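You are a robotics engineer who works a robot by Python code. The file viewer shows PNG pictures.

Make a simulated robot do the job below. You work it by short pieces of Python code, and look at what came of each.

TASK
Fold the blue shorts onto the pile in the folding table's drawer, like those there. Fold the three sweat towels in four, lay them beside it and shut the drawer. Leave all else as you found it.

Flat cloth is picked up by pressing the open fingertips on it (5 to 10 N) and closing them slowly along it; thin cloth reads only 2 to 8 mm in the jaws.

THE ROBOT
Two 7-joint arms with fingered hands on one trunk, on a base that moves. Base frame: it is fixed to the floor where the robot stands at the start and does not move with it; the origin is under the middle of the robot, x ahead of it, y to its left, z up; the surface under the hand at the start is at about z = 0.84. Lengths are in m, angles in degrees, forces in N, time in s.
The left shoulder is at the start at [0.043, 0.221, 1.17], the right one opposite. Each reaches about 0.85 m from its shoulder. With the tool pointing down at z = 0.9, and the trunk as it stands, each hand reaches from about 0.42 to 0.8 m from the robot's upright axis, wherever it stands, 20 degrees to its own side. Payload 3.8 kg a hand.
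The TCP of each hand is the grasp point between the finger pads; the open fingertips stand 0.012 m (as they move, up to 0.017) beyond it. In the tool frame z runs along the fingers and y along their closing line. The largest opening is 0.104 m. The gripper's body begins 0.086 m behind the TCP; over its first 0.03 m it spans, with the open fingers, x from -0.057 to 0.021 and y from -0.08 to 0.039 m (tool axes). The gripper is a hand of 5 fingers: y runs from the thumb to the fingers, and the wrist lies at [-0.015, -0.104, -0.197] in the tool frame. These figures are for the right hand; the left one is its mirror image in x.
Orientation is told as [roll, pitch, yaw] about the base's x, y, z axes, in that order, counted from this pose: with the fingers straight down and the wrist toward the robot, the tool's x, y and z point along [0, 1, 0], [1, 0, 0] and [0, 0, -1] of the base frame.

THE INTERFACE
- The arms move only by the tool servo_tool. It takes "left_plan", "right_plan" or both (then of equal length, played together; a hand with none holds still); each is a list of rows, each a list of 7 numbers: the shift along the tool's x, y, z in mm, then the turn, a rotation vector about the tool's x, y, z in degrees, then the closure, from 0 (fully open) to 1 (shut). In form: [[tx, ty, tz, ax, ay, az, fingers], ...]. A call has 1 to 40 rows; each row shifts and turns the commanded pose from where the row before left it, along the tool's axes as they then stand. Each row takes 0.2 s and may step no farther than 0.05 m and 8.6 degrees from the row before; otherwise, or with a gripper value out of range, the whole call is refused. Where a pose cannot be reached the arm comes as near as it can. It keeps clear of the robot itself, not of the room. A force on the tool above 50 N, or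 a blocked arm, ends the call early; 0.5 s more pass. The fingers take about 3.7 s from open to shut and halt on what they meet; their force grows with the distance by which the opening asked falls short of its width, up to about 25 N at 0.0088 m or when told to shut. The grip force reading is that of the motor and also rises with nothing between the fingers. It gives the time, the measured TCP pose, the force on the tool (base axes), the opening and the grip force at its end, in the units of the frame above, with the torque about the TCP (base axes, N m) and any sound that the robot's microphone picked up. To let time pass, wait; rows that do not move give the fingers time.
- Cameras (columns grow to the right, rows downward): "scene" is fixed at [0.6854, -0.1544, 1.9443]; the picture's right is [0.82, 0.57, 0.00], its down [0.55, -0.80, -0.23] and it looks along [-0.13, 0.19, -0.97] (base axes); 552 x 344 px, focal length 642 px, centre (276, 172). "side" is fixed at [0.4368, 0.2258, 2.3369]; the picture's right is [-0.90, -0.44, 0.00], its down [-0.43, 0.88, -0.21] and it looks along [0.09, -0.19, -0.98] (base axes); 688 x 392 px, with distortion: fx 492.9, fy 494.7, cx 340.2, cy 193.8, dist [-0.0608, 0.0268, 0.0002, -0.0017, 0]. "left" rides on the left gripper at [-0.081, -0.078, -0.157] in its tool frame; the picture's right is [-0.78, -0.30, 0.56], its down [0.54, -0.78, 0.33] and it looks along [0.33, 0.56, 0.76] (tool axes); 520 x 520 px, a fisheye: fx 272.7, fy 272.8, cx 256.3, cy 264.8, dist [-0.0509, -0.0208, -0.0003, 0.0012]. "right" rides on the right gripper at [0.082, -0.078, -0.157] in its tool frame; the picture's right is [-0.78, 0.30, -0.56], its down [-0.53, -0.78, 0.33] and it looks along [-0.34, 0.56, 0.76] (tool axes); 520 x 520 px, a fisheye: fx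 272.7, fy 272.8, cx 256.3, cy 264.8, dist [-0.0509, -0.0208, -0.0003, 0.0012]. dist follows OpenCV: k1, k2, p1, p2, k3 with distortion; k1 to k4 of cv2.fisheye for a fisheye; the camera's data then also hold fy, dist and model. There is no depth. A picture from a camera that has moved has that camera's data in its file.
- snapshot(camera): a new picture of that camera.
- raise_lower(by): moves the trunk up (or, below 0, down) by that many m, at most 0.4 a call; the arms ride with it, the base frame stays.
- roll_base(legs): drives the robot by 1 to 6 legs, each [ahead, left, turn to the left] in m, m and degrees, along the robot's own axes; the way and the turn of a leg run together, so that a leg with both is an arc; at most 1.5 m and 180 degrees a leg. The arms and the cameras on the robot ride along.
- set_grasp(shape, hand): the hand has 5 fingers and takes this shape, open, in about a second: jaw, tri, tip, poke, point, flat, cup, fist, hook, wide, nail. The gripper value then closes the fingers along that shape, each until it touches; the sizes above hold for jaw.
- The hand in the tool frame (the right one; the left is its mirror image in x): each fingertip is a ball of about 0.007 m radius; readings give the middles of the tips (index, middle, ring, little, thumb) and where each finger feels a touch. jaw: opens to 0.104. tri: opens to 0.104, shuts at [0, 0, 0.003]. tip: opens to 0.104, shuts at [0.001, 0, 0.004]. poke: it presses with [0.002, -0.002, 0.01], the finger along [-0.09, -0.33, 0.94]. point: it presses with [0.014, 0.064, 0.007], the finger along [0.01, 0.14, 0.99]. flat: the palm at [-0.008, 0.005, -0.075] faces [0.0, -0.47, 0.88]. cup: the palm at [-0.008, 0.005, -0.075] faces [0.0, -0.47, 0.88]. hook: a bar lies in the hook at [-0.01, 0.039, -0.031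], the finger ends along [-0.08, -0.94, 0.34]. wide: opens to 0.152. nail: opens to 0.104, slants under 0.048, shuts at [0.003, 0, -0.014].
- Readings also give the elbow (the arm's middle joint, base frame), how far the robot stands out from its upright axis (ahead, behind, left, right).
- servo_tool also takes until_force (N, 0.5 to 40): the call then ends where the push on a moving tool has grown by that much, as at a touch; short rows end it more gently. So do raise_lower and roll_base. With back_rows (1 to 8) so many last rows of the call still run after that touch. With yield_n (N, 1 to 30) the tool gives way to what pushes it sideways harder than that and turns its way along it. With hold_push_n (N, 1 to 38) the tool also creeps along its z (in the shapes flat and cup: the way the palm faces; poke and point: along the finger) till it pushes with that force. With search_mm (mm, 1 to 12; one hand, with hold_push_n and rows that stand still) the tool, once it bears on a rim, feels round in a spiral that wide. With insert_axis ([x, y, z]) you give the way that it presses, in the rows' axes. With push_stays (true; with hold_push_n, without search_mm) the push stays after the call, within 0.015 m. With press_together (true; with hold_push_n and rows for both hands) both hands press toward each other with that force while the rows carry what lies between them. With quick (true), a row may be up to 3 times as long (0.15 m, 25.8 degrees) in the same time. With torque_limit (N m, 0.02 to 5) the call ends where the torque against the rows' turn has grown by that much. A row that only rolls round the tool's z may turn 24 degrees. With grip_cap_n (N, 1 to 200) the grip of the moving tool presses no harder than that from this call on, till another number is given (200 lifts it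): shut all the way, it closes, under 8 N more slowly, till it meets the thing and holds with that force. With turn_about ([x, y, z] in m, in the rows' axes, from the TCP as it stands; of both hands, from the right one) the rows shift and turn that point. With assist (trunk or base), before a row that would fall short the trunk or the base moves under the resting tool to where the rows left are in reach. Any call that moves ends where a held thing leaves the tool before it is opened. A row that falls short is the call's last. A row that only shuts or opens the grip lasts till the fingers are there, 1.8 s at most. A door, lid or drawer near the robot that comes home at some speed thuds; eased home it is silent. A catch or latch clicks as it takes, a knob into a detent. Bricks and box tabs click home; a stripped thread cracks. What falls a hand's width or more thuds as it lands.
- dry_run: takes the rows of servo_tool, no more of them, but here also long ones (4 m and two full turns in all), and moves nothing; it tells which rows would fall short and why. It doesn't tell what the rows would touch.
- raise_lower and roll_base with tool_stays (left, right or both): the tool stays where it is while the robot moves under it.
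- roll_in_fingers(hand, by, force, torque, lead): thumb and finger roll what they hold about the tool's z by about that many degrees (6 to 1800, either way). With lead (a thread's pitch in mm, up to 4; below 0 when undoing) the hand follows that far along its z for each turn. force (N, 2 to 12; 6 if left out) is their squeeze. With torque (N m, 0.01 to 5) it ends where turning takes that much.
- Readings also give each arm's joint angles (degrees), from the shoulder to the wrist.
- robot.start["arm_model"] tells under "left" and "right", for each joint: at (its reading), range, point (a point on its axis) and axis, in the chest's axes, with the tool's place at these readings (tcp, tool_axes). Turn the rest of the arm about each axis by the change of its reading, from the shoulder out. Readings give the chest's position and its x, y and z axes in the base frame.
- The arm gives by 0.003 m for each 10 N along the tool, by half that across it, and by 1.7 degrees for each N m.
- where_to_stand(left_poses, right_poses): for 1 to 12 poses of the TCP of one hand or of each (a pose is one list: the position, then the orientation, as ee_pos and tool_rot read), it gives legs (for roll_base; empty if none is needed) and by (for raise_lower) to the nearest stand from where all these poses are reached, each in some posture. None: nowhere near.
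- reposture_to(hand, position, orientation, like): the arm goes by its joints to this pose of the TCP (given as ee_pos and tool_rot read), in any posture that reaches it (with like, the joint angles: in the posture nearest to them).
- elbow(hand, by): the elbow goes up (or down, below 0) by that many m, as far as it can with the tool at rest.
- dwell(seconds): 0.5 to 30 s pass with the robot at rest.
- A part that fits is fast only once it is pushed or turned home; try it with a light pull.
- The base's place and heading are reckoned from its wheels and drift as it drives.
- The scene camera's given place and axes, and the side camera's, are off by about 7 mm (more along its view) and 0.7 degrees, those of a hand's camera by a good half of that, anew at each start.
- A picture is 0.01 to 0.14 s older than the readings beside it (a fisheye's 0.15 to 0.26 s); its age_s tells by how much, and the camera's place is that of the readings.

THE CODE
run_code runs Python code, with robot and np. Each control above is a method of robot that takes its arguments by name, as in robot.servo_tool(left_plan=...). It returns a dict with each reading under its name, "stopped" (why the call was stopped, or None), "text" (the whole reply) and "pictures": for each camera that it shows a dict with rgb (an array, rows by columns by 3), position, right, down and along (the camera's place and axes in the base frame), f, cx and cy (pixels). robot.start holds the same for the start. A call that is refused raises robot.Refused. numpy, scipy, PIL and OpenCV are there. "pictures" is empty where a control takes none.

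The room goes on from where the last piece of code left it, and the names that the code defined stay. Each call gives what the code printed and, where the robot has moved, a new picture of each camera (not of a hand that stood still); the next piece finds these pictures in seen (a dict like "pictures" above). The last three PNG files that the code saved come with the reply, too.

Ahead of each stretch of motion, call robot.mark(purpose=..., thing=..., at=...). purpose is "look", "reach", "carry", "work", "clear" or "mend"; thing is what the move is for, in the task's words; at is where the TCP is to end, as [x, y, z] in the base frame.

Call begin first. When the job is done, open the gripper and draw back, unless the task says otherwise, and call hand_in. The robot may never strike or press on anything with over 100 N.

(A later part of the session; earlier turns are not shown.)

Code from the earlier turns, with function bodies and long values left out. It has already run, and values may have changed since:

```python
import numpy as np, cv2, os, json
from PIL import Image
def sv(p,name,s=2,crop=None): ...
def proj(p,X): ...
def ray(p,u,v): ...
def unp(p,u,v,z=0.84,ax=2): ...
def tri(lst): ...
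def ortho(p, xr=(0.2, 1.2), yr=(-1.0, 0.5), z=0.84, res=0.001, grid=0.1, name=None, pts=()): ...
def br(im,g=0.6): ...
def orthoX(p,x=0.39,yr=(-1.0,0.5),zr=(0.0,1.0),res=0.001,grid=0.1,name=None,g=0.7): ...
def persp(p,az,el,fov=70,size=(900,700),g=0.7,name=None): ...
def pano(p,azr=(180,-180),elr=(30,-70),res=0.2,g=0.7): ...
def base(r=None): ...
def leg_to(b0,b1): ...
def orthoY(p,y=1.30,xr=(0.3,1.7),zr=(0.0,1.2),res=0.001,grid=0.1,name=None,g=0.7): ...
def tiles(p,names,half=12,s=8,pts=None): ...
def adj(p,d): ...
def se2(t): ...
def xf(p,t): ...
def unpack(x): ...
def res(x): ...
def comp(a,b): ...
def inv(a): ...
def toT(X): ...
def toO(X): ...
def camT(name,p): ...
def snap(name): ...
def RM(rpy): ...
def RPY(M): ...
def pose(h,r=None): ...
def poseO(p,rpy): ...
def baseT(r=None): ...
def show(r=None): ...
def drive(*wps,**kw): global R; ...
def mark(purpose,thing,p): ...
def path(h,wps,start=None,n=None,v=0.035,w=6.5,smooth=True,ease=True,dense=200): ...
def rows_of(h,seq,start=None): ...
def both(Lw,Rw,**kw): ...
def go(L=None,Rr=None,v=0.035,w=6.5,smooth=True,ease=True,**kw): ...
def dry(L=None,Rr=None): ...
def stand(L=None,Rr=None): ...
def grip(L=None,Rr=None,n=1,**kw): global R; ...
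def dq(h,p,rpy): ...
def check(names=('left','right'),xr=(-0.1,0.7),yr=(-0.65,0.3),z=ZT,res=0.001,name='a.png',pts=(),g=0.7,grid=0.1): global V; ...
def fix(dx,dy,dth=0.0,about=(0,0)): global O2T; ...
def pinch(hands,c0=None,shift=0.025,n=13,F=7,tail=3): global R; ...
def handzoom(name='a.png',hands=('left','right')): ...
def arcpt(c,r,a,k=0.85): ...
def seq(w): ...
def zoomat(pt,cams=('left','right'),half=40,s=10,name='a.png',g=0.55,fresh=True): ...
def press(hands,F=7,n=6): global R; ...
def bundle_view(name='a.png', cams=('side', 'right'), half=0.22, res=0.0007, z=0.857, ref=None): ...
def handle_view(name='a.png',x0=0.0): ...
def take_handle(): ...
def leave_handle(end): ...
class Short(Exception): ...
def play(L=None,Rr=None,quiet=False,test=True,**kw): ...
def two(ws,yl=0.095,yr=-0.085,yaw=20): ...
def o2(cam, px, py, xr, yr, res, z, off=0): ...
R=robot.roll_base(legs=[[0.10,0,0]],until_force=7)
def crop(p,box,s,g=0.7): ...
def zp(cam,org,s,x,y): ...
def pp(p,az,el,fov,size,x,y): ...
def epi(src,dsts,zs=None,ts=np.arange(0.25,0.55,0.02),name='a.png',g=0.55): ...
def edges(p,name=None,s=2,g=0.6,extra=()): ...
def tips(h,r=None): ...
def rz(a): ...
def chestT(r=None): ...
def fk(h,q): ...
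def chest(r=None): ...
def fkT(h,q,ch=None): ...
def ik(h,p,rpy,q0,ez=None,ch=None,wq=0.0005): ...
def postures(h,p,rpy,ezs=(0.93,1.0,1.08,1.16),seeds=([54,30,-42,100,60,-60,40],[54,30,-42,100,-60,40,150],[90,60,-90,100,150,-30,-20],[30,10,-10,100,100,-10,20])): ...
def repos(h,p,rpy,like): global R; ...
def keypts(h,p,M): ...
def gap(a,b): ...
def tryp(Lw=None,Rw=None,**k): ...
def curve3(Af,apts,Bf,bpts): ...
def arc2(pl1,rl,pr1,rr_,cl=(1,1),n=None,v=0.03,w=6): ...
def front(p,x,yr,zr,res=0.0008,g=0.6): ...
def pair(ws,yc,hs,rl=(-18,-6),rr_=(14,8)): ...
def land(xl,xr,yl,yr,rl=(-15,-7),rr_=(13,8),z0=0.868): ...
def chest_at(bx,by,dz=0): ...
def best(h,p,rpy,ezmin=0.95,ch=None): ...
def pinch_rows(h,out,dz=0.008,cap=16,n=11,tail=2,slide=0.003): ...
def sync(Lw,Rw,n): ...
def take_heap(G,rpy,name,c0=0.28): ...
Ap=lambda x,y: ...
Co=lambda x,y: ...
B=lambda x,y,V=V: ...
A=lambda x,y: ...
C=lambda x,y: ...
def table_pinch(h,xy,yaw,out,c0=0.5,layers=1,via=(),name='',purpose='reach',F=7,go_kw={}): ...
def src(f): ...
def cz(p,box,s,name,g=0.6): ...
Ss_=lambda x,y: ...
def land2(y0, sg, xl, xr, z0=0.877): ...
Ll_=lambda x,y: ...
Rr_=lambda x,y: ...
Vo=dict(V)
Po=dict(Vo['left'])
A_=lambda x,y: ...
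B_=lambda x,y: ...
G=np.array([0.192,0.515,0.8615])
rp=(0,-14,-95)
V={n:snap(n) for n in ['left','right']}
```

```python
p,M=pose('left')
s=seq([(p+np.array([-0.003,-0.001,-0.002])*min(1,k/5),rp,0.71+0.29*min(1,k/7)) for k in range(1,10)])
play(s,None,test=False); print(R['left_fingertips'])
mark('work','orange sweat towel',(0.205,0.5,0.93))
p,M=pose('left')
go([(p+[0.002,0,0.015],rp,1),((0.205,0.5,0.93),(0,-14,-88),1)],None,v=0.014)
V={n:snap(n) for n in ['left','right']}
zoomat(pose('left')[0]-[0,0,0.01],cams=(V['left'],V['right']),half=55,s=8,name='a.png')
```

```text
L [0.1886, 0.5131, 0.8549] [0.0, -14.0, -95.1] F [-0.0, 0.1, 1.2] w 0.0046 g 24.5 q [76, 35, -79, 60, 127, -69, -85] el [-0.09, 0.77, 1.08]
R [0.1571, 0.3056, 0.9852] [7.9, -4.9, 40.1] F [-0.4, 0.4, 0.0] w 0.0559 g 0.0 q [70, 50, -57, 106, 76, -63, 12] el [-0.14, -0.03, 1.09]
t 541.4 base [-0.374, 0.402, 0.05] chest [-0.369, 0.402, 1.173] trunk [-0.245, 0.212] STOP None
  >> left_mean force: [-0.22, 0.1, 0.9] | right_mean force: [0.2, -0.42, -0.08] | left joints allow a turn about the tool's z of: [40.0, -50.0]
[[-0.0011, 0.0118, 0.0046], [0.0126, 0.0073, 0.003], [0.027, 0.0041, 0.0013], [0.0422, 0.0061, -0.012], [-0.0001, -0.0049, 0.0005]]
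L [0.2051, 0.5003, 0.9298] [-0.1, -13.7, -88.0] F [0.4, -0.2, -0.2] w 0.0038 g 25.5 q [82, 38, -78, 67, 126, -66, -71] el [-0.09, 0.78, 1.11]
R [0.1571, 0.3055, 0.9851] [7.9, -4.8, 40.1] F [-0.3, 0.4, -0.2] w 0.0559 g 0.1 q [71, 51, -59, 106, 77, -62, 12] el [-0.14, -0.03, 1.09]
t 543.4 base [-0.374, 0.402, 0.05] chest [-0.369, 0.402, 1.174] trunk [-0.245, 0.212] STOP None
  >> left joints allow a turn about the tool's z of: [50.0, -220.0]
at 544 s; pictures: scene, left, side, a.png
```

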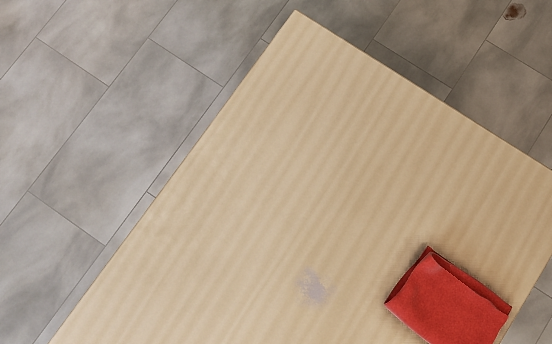

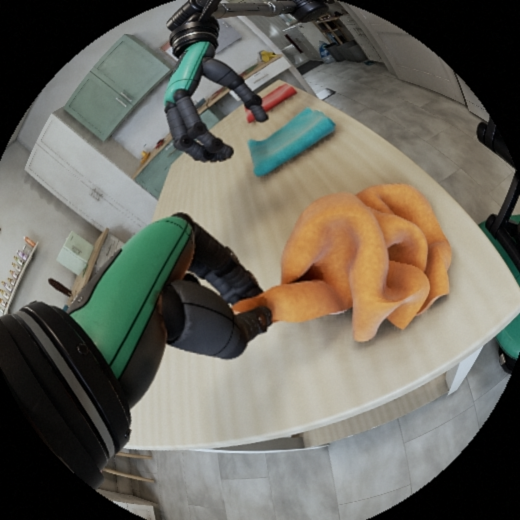

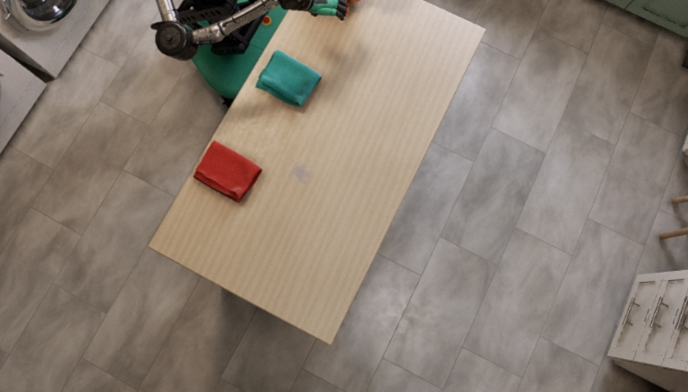

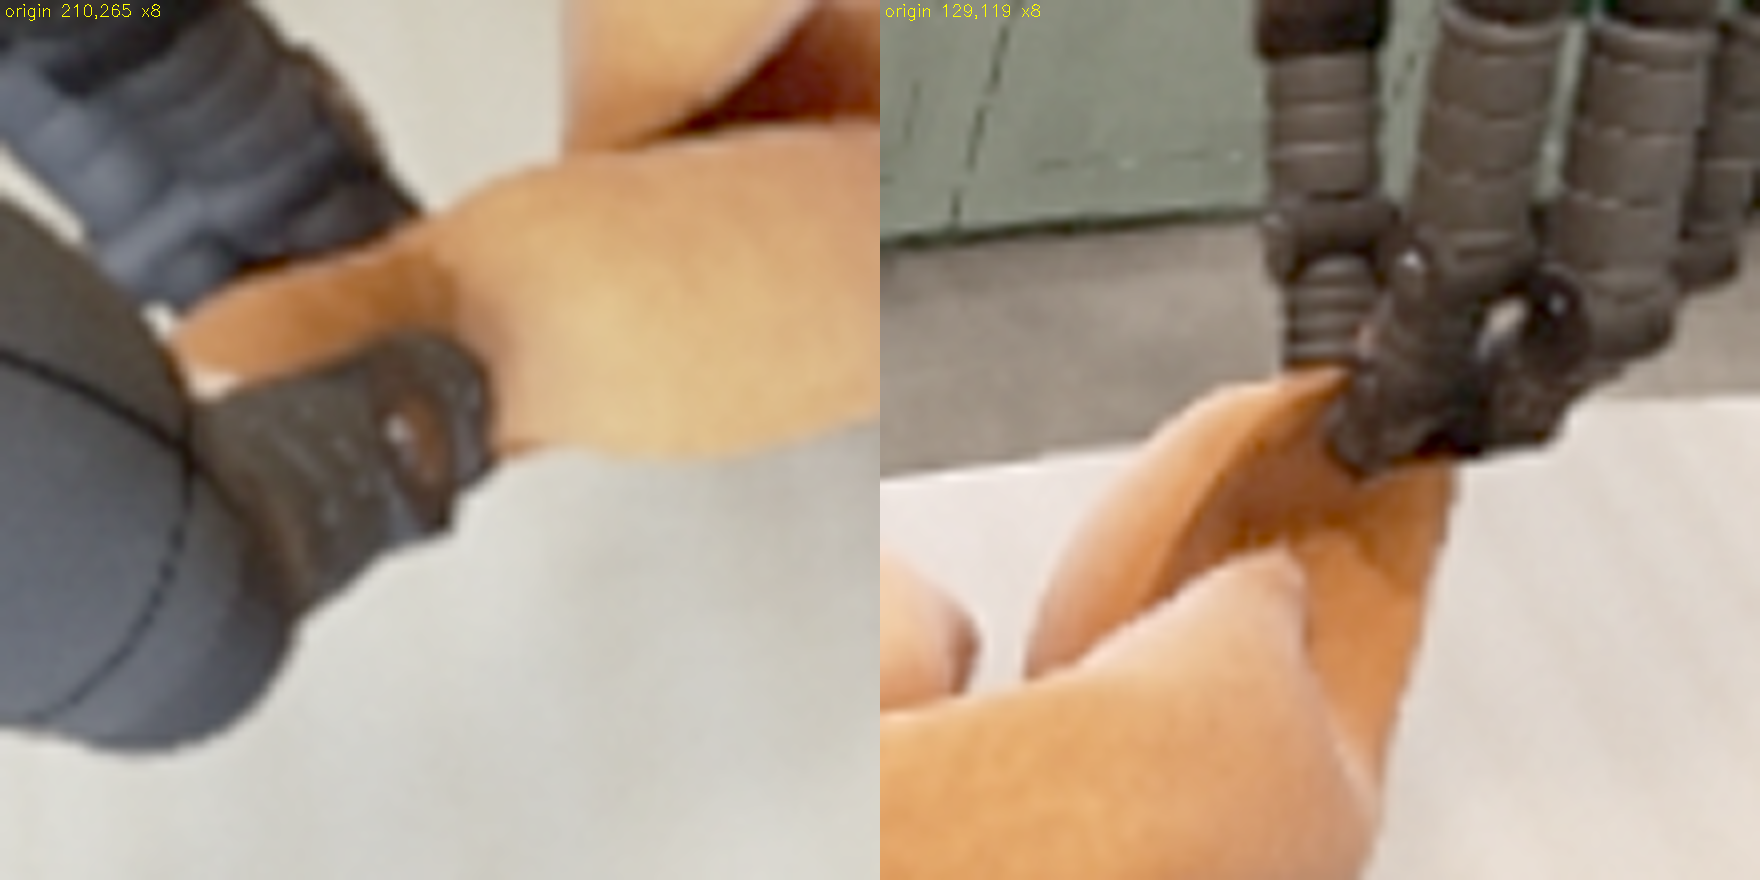

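```python
Lw=[((0.205,0.485,1.02),(0,-15,-75),1),((0.21,0.465,1.15),(-3,-20,-55),1),((0.22,0.45,1.29),(-6,-24,-35),1)]
Rw=[((0.15,0.285,1.0),(16,-10,40),0.45),((0.135,0.26,1.02),(26,-20,38),0.45),((0.125,0.245,1.04),(35,-28,35),0.45)]
a,b=sync(Lw,Rw,22); print(gap(a,b))
mark('work','orange sweat towel',Lw[-1][0]); play(a,b)
V={n:snap(n) for n in ['left','right','side']}
im=np.hstack([persp(V['left'],0,-70,fov=90,size=(900,900)),persp(V['right'],45,0,fov=100,size=(900,900))]); Image.fromarray(im).save('a.png')
```

```text
([0.18, 0.18, 0.18, 0.19, 0.19, 0.19, 0.19, 0.2, 0.21, 0.21, 0.22, 0.22, 0.23, 0.24, 0.25, 0.26, 0.27, 0.27, 0.28, 0.29, 0.3, 0.31], [0.21, 0.21, 0.21, 0.21, 0.2, 0.21, 0.21, 0.21, 0.21, 0.22, 0.22, 0.23, 0.24, 0.25, 0.26, 0.28, 0.29, 0.3, 0.31, 0.32, 0.33, 0.34])
L [0.2189, 0.4519, 1.29] [-5.9, -24.2, -35.2] F [0.1, -0.1, -1.0] w 0.0008 g 25.0 q [124, 40, -84, 85, 99, -54, 17] el [-0.11, 0.79, 1.28]
R [0.1244, 0.2451, 1.0402] [34.9, -28.1, 34.9] F [-1.5, 1.3, 0.1] w 0.0559 g 0.1 q [43, 69, -34, 108, 128, -43, -24] el [-0.24, -0.09, 1.08]
t 548.3 base [-0.374, 0.402, 0.05] chest [-0.369, 0.402, 1.173] trunk [-0.245, 0.212] STOP None
  >> left joints allow a turn about the tool's z of: [70.0, -130.0] | right joints allow a turn about the tool's z of: [210.0, -150.0]
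at 549 s; pictures: scene, right, left, side, a.png
```

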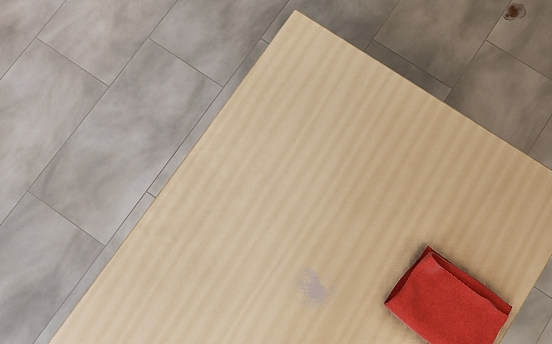

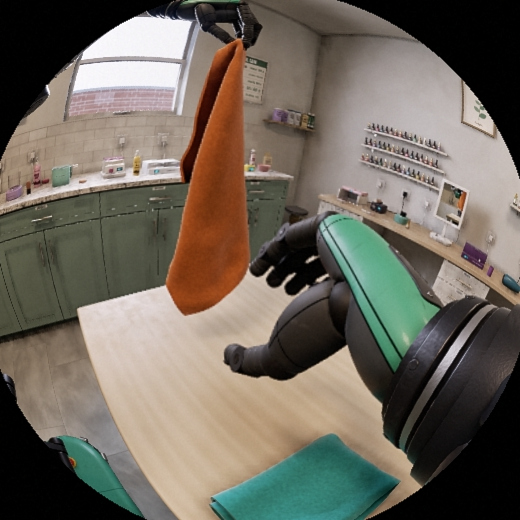

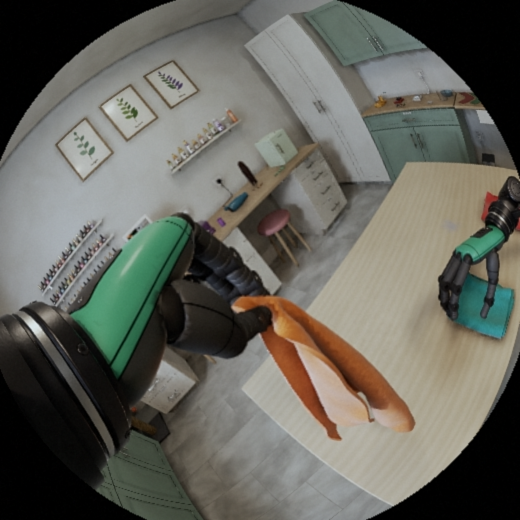

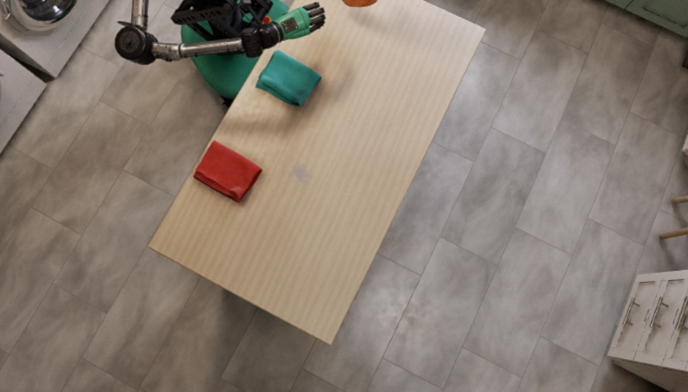

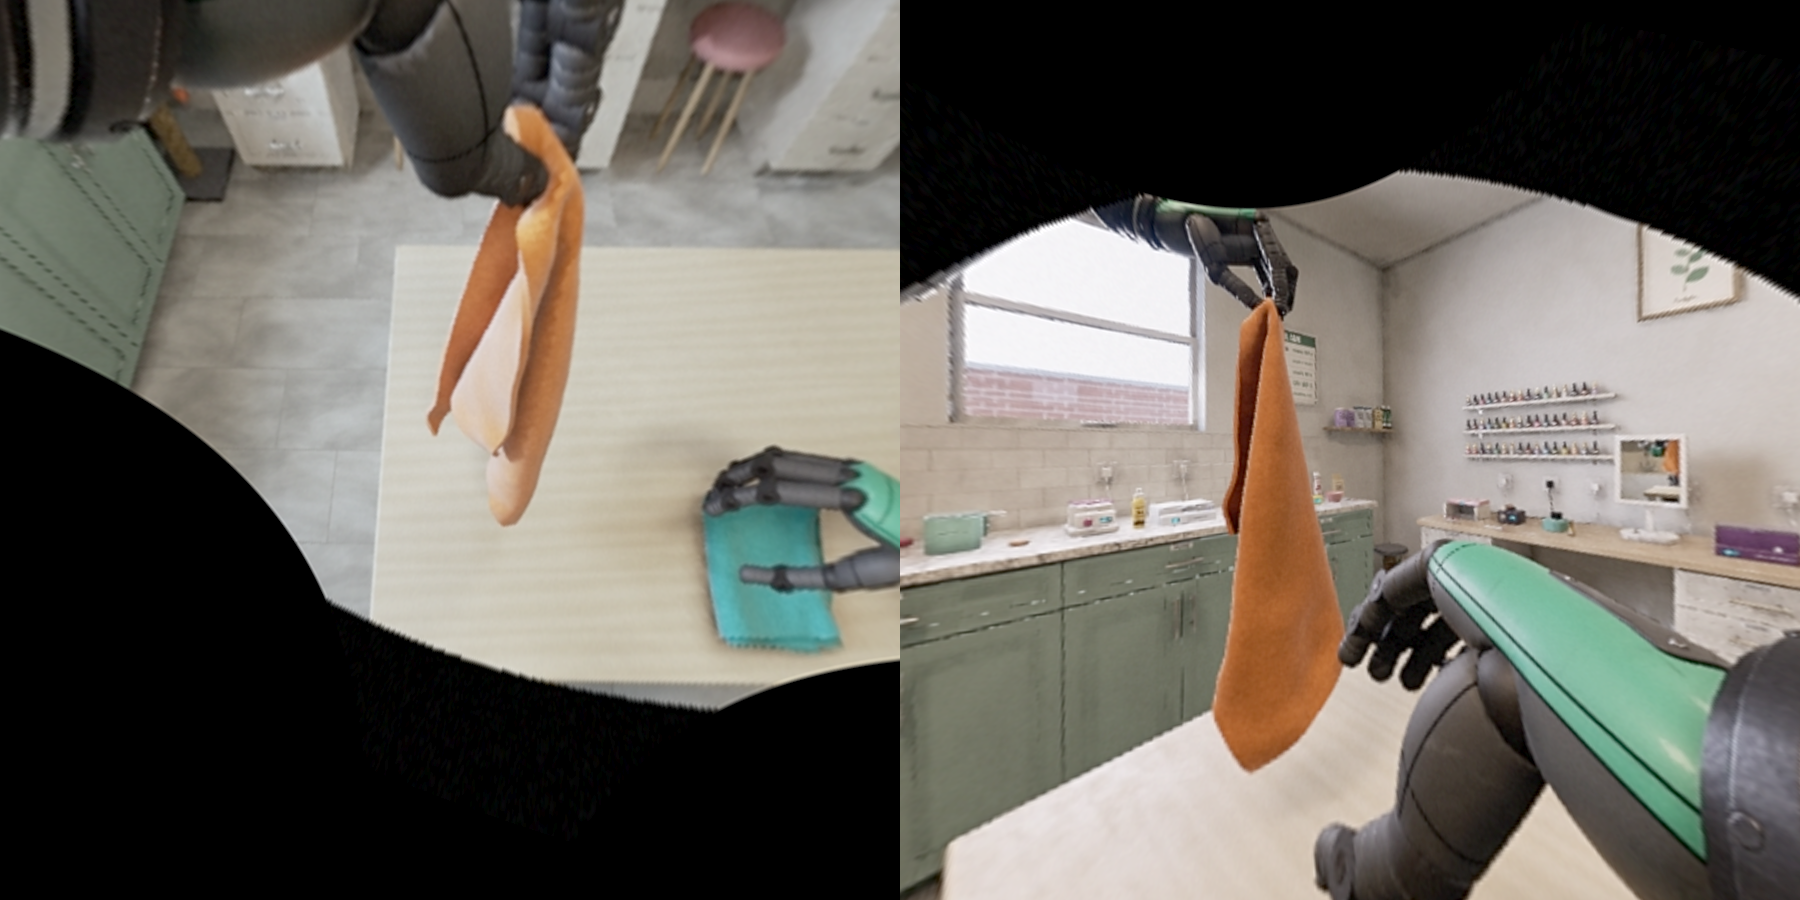

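```python
V={n:snap(n) for n in ['left','right','side']}
cz(V['left'],(220,275,430,455),6,'a.png'); cz(V['right'],(150,10,280,330),4,'b.png'); print(R['left_fingertips'])
```

```text
[[-0.0047, 0.0106, 0.0051], [0.0115, 0.0073, 0.0029], [0.0274, 0.0025, 0.0011], [0.0423, 0.0039, -0.012], [0.0, -0.0051, 0.0007]]
at 552 s; pictures: a.png, b.png
```

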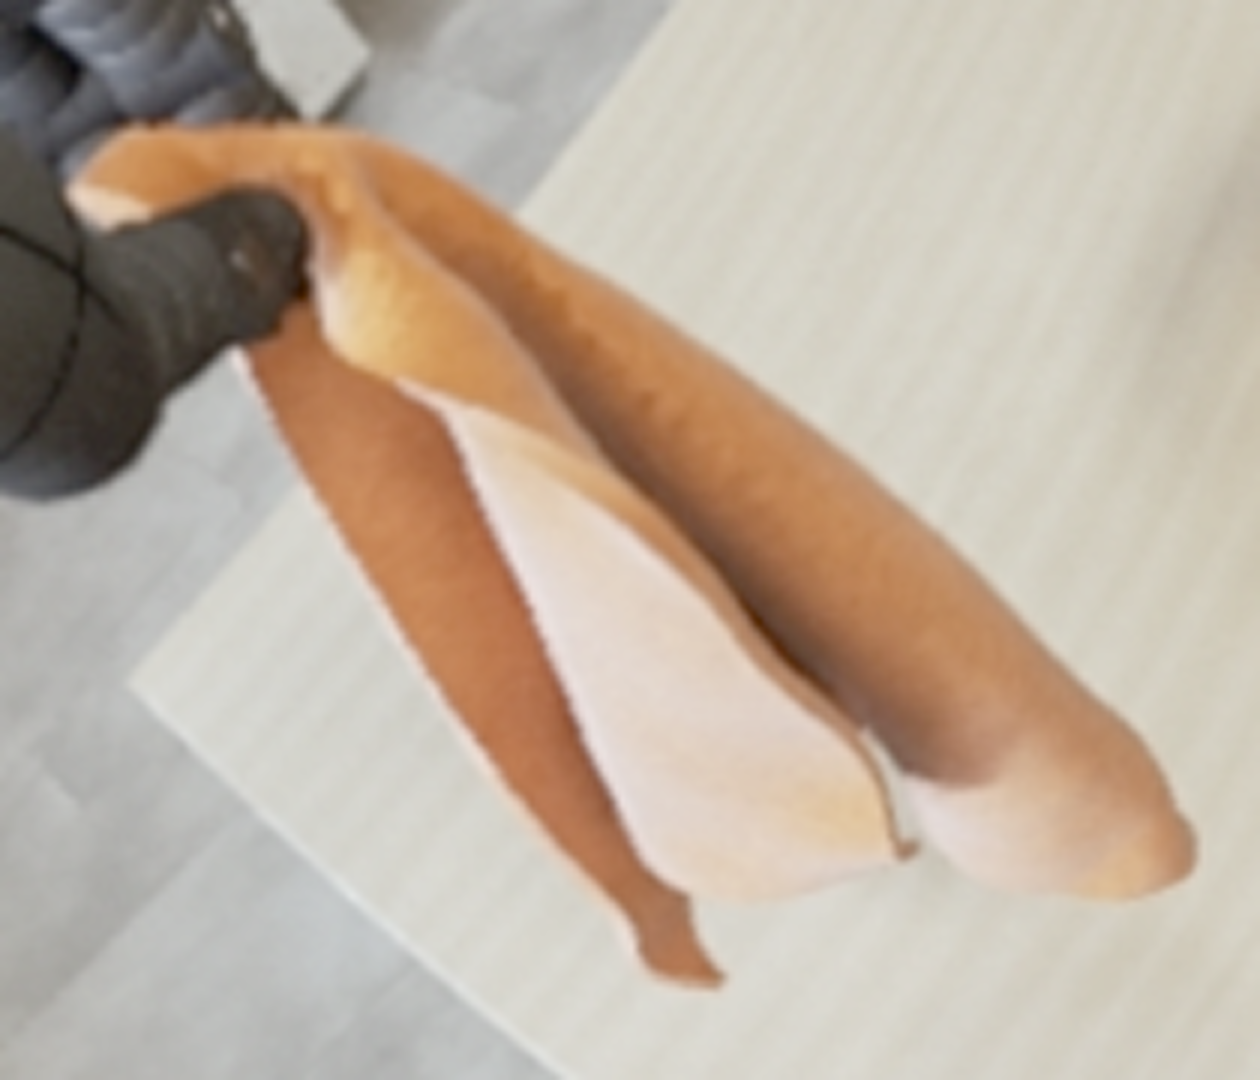

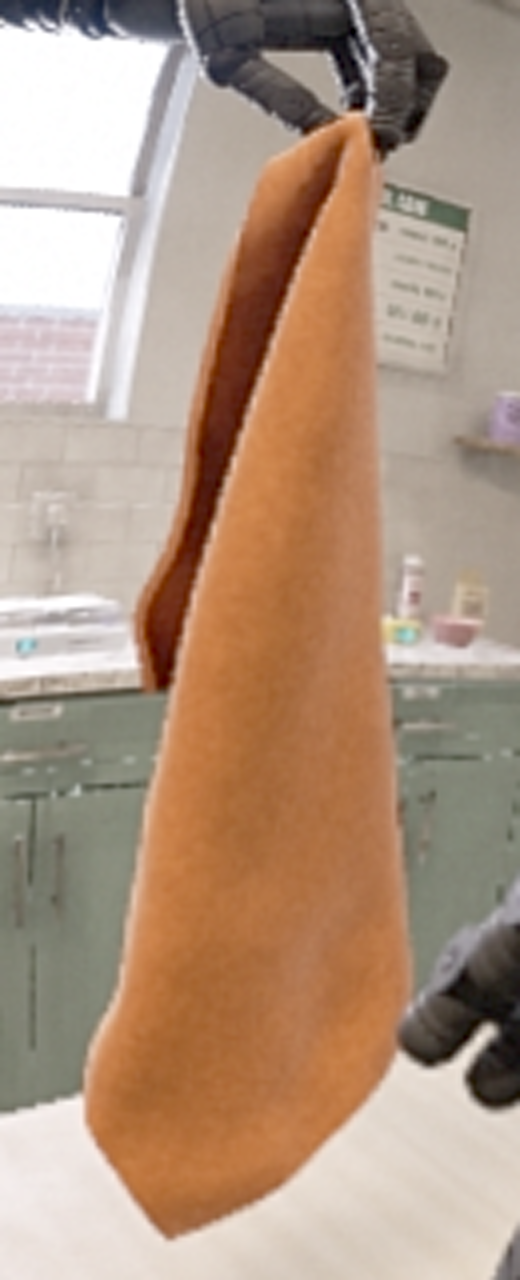

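```python
Ll_=lambda x,y: zp(V['left'],(220,275),6,x,y); Rr_=lambda x,y: zp(V['right'],(150,10),4,x,y)
print('W',tri([Ll_(905,857),Rr_(147,690)]), tri([Ll_(720,985),Rr_(147,690)]))
for l in [(1195,855),(1130,897),(1185,820),(1000,885),(915,810)]: print('tip',l,tri([Ll_(*l),Rr_(170,1238)]))
print('edge'); curve3(Rr_,[(262,170),(235,250),(205,370),(180,530),(140,610),(145,685)],Ll_,[(345,150),(400,235),(490,320),(560,410),(620,480),(700,580),(790,680),(860,735),(885,790),(900,855)])
print('bottom'); curve3(Rr_,[(88,1100),(125,1170),(170,1238),(280,1185),(390,1080)],Ll_,[(880,750),(915,810),(980,880),(1060,893),(1130,897),(1185,880),(1197,850),(1175,800),(1120,720),(1000,610)])
print(V['left']['position'],V['right']['position'])
for z in (0.93,0.96,1.0,1.05): print(z,unp(*Ll_(720,985),z=z).round(3))
```

```text
W (array([0.17450192, 0.45312186, 1.0848085 ]), [1.427195961348184, 1.5351234694686313]) (array([0.195074  , 0.495465  , 1.07466303]), [0.7824118804727815, 0.7777863137384898])
tip (1195, 855) (array([0.15322618, 0.39562684, 0.90743666]), [2.80652801564809, 4.425942793297213])
tip (1130, 897) (array([0.1661619 , 0.41394066, 0.88911611]), [1.7850644002367602, 2.699465042199378])
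tip (1185, 820) (array([0.15688952, 0.39023044, 0.91194728]), [0.10636433056384659, 0.1675877589228179])
tip (1000, 885) (array([0.19677626, 0.43267302, 0.87038845]), [6.028296403783623, 8.510154752096101])
tip (915, 810) (array([0.21602016, 0.42882156, 0.87956603]), [15.733312008383736, 21.44998625998645])
edge
(262, 170) [566. 416.] [0.18  0.445 1.267] [0. 0.]
(235, 250) [676. 550.] [0.177 0.446 1.235] [0.1 0.1]
(205, 370) [785. 674.] [0.175 0.446 1.192] [0. 0.]
(180, 530) [875. 767.] [0.174 0.446 1.139] [0.1 0.1]
(140, 610) [900. 855.] [0.168 0.455 1.111] [0.4 0.4]
(145, 685) [900. 855.] [0.175 0.454 1.087] [2.  1.9]
bottom
(88, 1100) [1181.  881.] [0.138 0.414 0.96 ] [0. 0.]
(125, 1170) [1139.  894.] [0.154 0.418 0.924] [0. 0.]
(170, 1238) [1100.  895.] [0.173 0.418 0.884] [0.1 0. ]
(280, 1185) [1120.  720.] [0.191 0.375 0.934] [0. 0.]
(390, 1080) [1016.  625.] [0.229 0.37  0.968] [0.2 0.1]
[0.06796489 0.47801456 1.40851711] [0.01344719 0.1397192  1.15789744]
0.93 [0.252 0.502 0.93 ]
0.96 [0.24  0.501 0.96 ]
1.0 [0.225 0.499 1.   ]
1.05 [0.206 0.496 1.05 ]
at 552 s; pictures: none, as the robot has not moved
```

```python
for dx in (0,0.06):
  for rp in [(84,0,-45),(84,0,-35)]:
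    Rw=[((0.08+dx,0.35,1.08),(60,-12,-5),0.6),((0.108+dx,0.449,1.105),rp,0.66),((0.18+dx,0.475,1.105),rp,0.66)]
    print(dx,rp,tryp(None,Rw), best('right',Rw[1][0],rp), best('right',Rw[2][0],rp))
b=path('right',Rw); print(gap([pose('left')]*len(b),b))
```

```text
0 (84, 0, -45) (20, 'every row is in reach') (11, [62, 29, -74, 132, -19, -89, 158], [-0.1, 0.07, 1.02]) (15, [63, 22, -70, 117, -17, -79, 157], [-0.09, 0.1, 1.02])
0 (84, 0, -35) (18, 'every row is in reach') (9, [58, 36, -69, 135, -14, -74, 156], [-0.12, 0.03, 1.02]) (18, [61, 28, -66, 119, -11, -65, 154], [-0.1, 0.07, 1.02])
0.06 (84, 0, -45) (20, 'every row is in reach') (15, [61, 28, -69, 122, -17, -79, 157], [-0.1, 0.07, 1.02]) (17, [63, 19, -65, 105, -16, -69, 154], [-0.08, 0.11, 1.02])
0.06 (84, 0, -35) (18, 'every row is in reach') (18, [59, 34, -64, 124, -11, -65, 154], [-0.12, 0.04, 1.02]) (21, [62, 24, -62, 106, -9, -56, 150], [-0.09, 0.09, 1.02])
([0.31, 0.3, 0.29, 0.28, 0.27, 0.26, 0.25, 0.24, 0.24, 0.23, 0.22, 0.21, 0.2, 0.2, 0.19, 0.19, 0.18, 0.16], [0.33, 0.32, 0.3, 0.29, 0.28, 0.27, 0.26, 0.25, 0.24, 0.23, 0.22, 0.21, 0.2, 0.2, 0.19, 0.19, 0.19, 0.19])
at 555 s; pictures: scene, side
```

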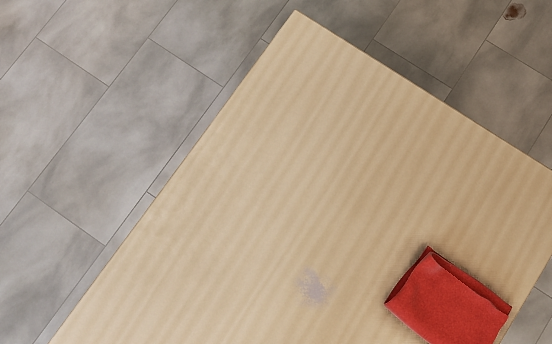

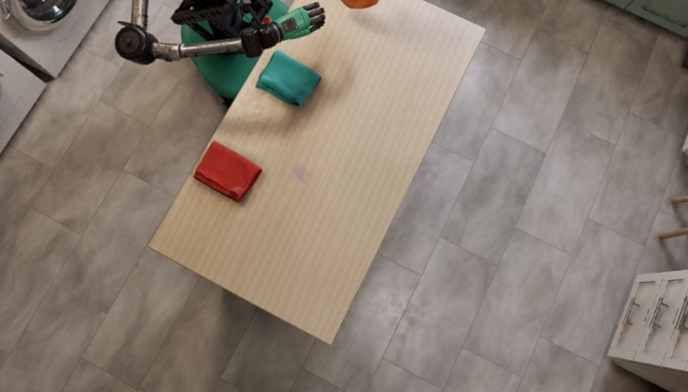

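```python
rp=(84,0,-42)
mark('reach','orange sweat towel',(0.178,0.475,1.105))
go(None,[((0.08,0.345,1.08),(60,-12,-5),0.6),((0.102,0.447,1.105),rp,0.66)])
V={n:snap(n) for n in ['left','right']}
cz(V['left'],(220,275,460,505),5,'a.png'); cz(V['right'],(110,80,330,460),3,'b.png')
```

```text
L [0.2191, 0.4521, 1.2897] [-5.8, -24.2, -35.3] F [0.1, -0.1, -0.6] w 0.0008 g 24.6 q [124, 40, -84, 85, 99, -54, 17] el [-0.11, 0.79, 1.28]
R [0.1035, 0.4474, 1.1049] [84.2, 0.2, -42.3] F [-4.8, 1.9, 1.2] w 0.0357 g 0.0 q [35, 19, -54, 134, -28, -76, 136] el [-0.18, 0.11, 0.93]
t 558.7 base [-0.374, 0.402, 0.05] chest [-0.368, 0.403, 1.173] trunk [-0.245, 0.212] STOP None
  >> right joints allow a turn about the tool's z of: [70.0, -260.0]
at 559 s; pictures: scene, right, side, a.png, b.png
```

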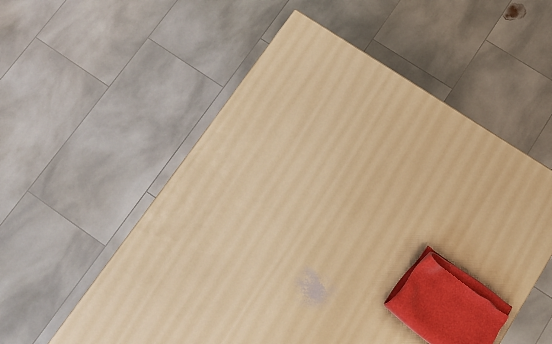

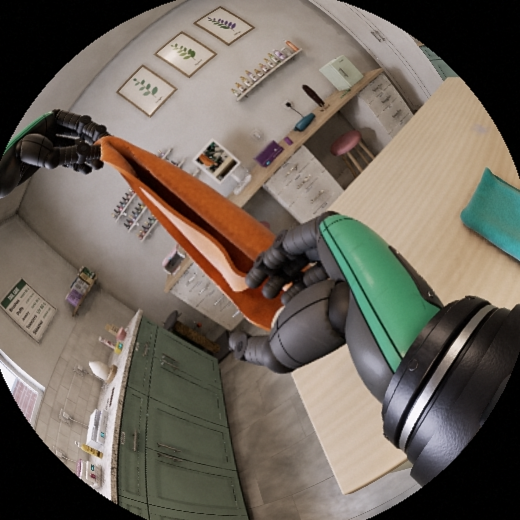

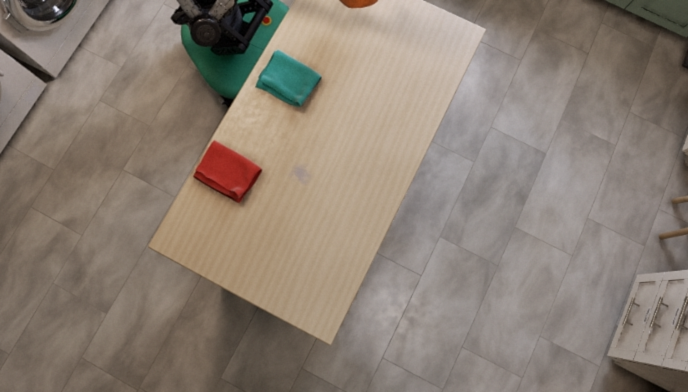

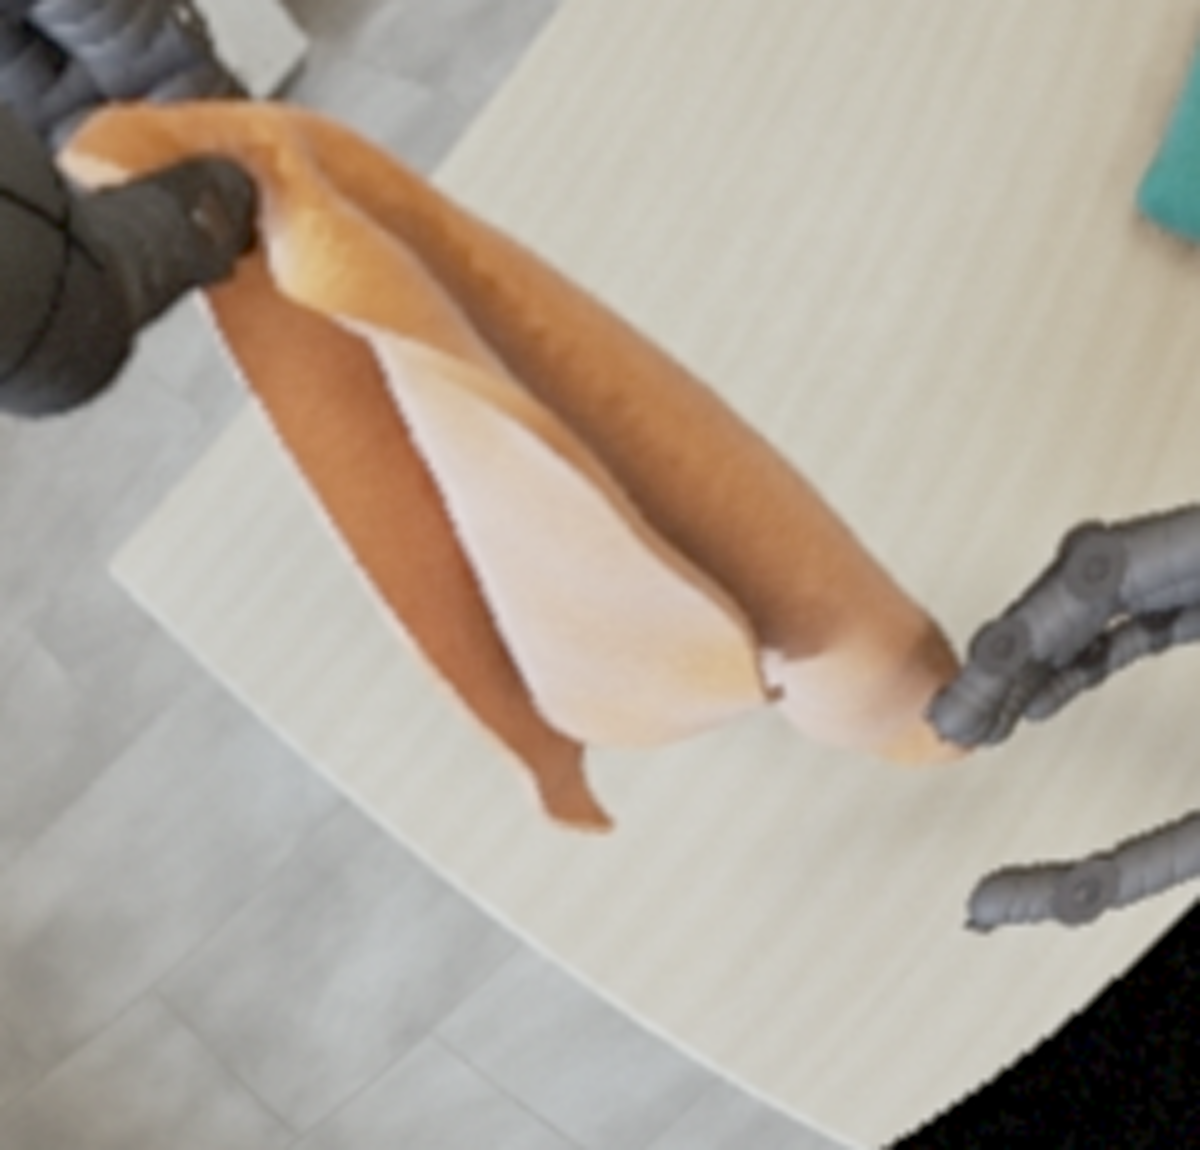

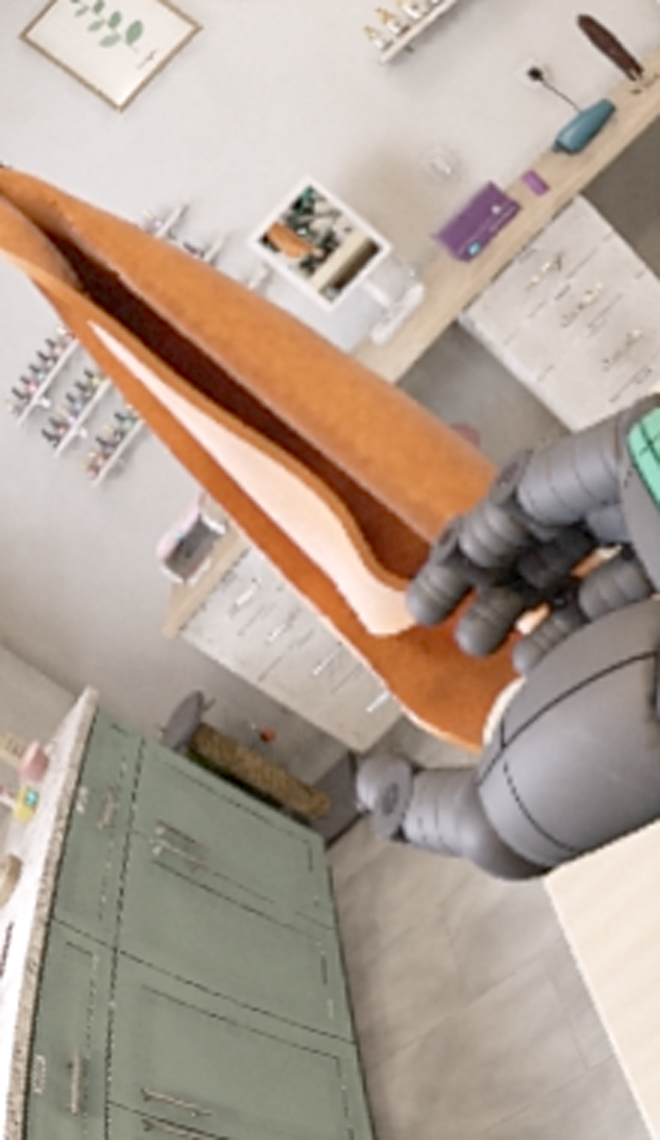

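```python
Ll_=lambda x,y: zp(V['left'],(220,275),5,x,y); Rr_=lambda x,y: zp(V['right'],(110,80),3,x,y)
print('hem'); curve3(Rr_,[(120,328),(200,400),(280,460),(330,500),(355,545),(380,575),(405,585)],Ll_,[(310,150),(340,210),(420,270),(490,360),(560,425),(630,510),(690,570),(735,610),(755,650),(765,690),(780,695)])
print('pale left'); curve3(Rr_,[(200,450),(280,530),(340,595),(375,634),(400,631)],Ll_,[(370,340),(420,440),(480,590),(530,700),(570,738),(640,745),(700,725),(765,697)])
T=tips('right'); print(T.round(3))
for t in (T[0],T[4]): print((proj(V['left'],t)-[220,275]+0.5)*5)
print('idx',tri([Ll_(958,712),Rr_(432,600)]))
im=persp(V['right'],12,-8,fov=70,size=(800,900)); Image.fromarray(im).save('a.png')
for xy in [(300,437),(380,495),(430,535)]:
    d=ray(*Rr_(*xy)); c=np.array(V['right']['position']); print('lobe sil',[(c+d*(x-c[0])/d[0]).round(3) for x in (0.17,0.19)])
```

```text
hem
(120, 328) [585. 456.] [0.186 0.44  1.217] [0. 0.]
(200, 400) [661. 541.] [0.18  0.442 1.184] [0. 0.]
(280, 460) [712. 589.] [0.178 0.441 1.154] [0.1 0.1]
(330, 500) [739. 619.] [0.177 0.441 1.135] [0.1 0.1]
(355, 545) [759. 666.] [0.171 0.446 1.121] [0.1 0.1]
(380, 575) [764. 687.] [0.17  0.448 1.109] [0.1 0.1]
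(405, 585) [764. 687.] [0.174 0.447 1.099] [0.1 0.1]
pale left
(200, 450) [474. 574.] [0.219 0.464 1.17 ] [0.1 0.1]
(280, 530) [506. 646.] [0.225 0.472 1.127] [0.1 0.1]
(340, 595) [699. 725.] [0.178 0.463 1.111] [0. 0.]
(375, 634) [587. 740.] [0.215 0.48  1.076] [0. 0.]
(400, 631) [674. 734.] [0.194 0.466 1.079] [0.1 0.1]
[[0.126 0.434 1.11 ]
 [0.124 0.433 1.093]
 [0.12  0.429 1.077]
 [0.113 0.418 1.064]
 [0.086 0.466 1.105]]
[952.8810198  708.11177037]
[997.31523554 897.73365277]
idx (array([0.12324649, 0.43388177, 1.11331023]), [0.47047734018099663, 0.6980508892202653])
lobe sil [array([0.17 , 0.43 , 1.156]), array([0.19 , 0.434, 1.151])]
lobe sil [array([0.17 , 0.429, 1.126]), array([0.19 , 0.432, 1.119])]
lobe sil [array([0.17 , 0.429, 1.106]), array([0.19 , 0.432, 1.097])]
at 559 s; pictures: a.png
```

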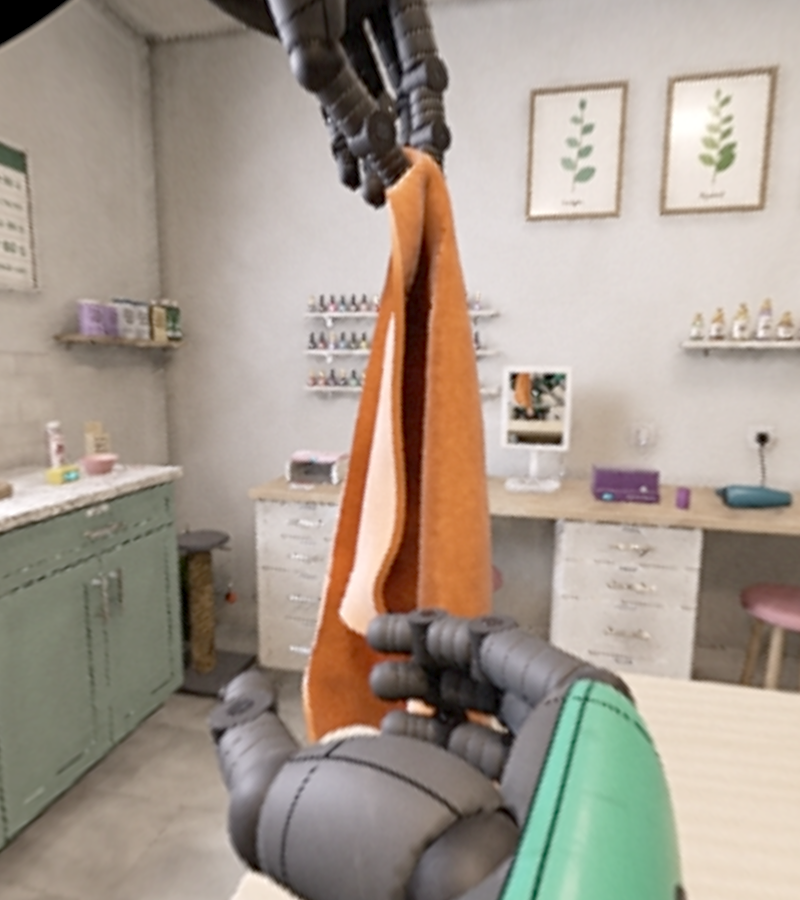

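```python
def tcp_for(tip,rp,c,h='right'):
    M=RM(rp); return np.array(tip,float)-M@[0,0.0075+(1-c)*0.052,0.004]
for yaw in (-57,-52):
    rp=(86,0,yaw); z=1.113
    Rw=[(tcp_for((0.148,0.431,z),(85,0,yaw+4),0.35),(85,0,yaw+4),0.35),(tcp_for((0.172,0.436,z),rp,0.25),rp,0.25),(tcp_for((0.20,0.453,z),rp,0.25),rp,0.25)]
    print(yaw,[w[0].round(3) for w in Rw],tryp(None,Rw,v=0.012))
```

```text
-57 [array([0.12 , 0.462, 1.113]), array([0.143, 0.473, 1.113]), array([0.171, 0.49 , 1.113])] (10, 'every row is in reach')
-52 [array([0.117, 0.459, 1.113]), array([0.14 , 0.47 , 1.113]), array([0.168, 0.487, 1.113])] (10, 'every row is in reach')
at 559 s; pictures: scene, side
```

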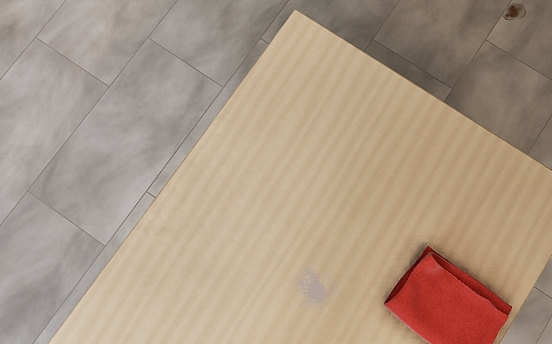

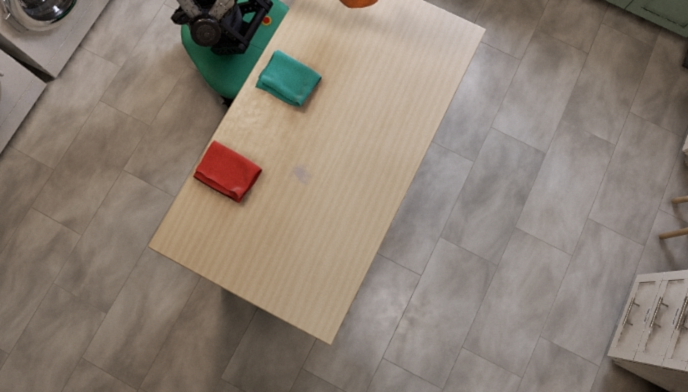

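```python
S=[]; z=1.113
for k in range(1,9):
    t=k/8; c=0.66-0.41*t; rp=(84+2*t,0,-42-14*t); S.append((tcp_for((0.126+0.03*t,0.433-0.001*t,1.105+0.008*t),rp,c),rp,c))
for tip in [(0.165,0.434),(0.174,0.437),(0.183,0.442),(0.192,0.447),(0.198,0.451),(0.20,0.452)]:
    S.append((tcp_for((*tip,z),rp,0.25),rp,0.25))
play(None,seq(S))
V={n:snap(n) for n in ['left','right']}
cz(V['left'],(220,275,460,505),4,'a.png'); persp(V['right'],5,-12,fov=70,size=(800,900),name='b.png')
```

```text
L [0.2191, 0.452, 1.2897] [-5.8, -24.2, -35.3] F [0.0, -0.1, -0.6] w 0.0008 g 24.8 q [123, 40, -84, 85, 99, -54, 17] el [-0.11, 0.79, 1.28]
R [0.1696, 0.4882, 1.1123] [85.9, 0.1, -55.9] F [-5.2, 1.7, 1.4] w 0.0787 g 0.1 q [43, 2, -57, 112, -42, -82, 141] el [-0.14, 0.2, 0.94]
t 562.0 base [-0.374, 0.402, 0.05] chest [-0.368, 0.402, 1.173] trunk [-0.245, 0.212] STOP None
  >> right joints allow a turn about the tool's z of: [40.0, -260.0]
at 562 s; pictures: scene, right, side, a.png, b.png
```

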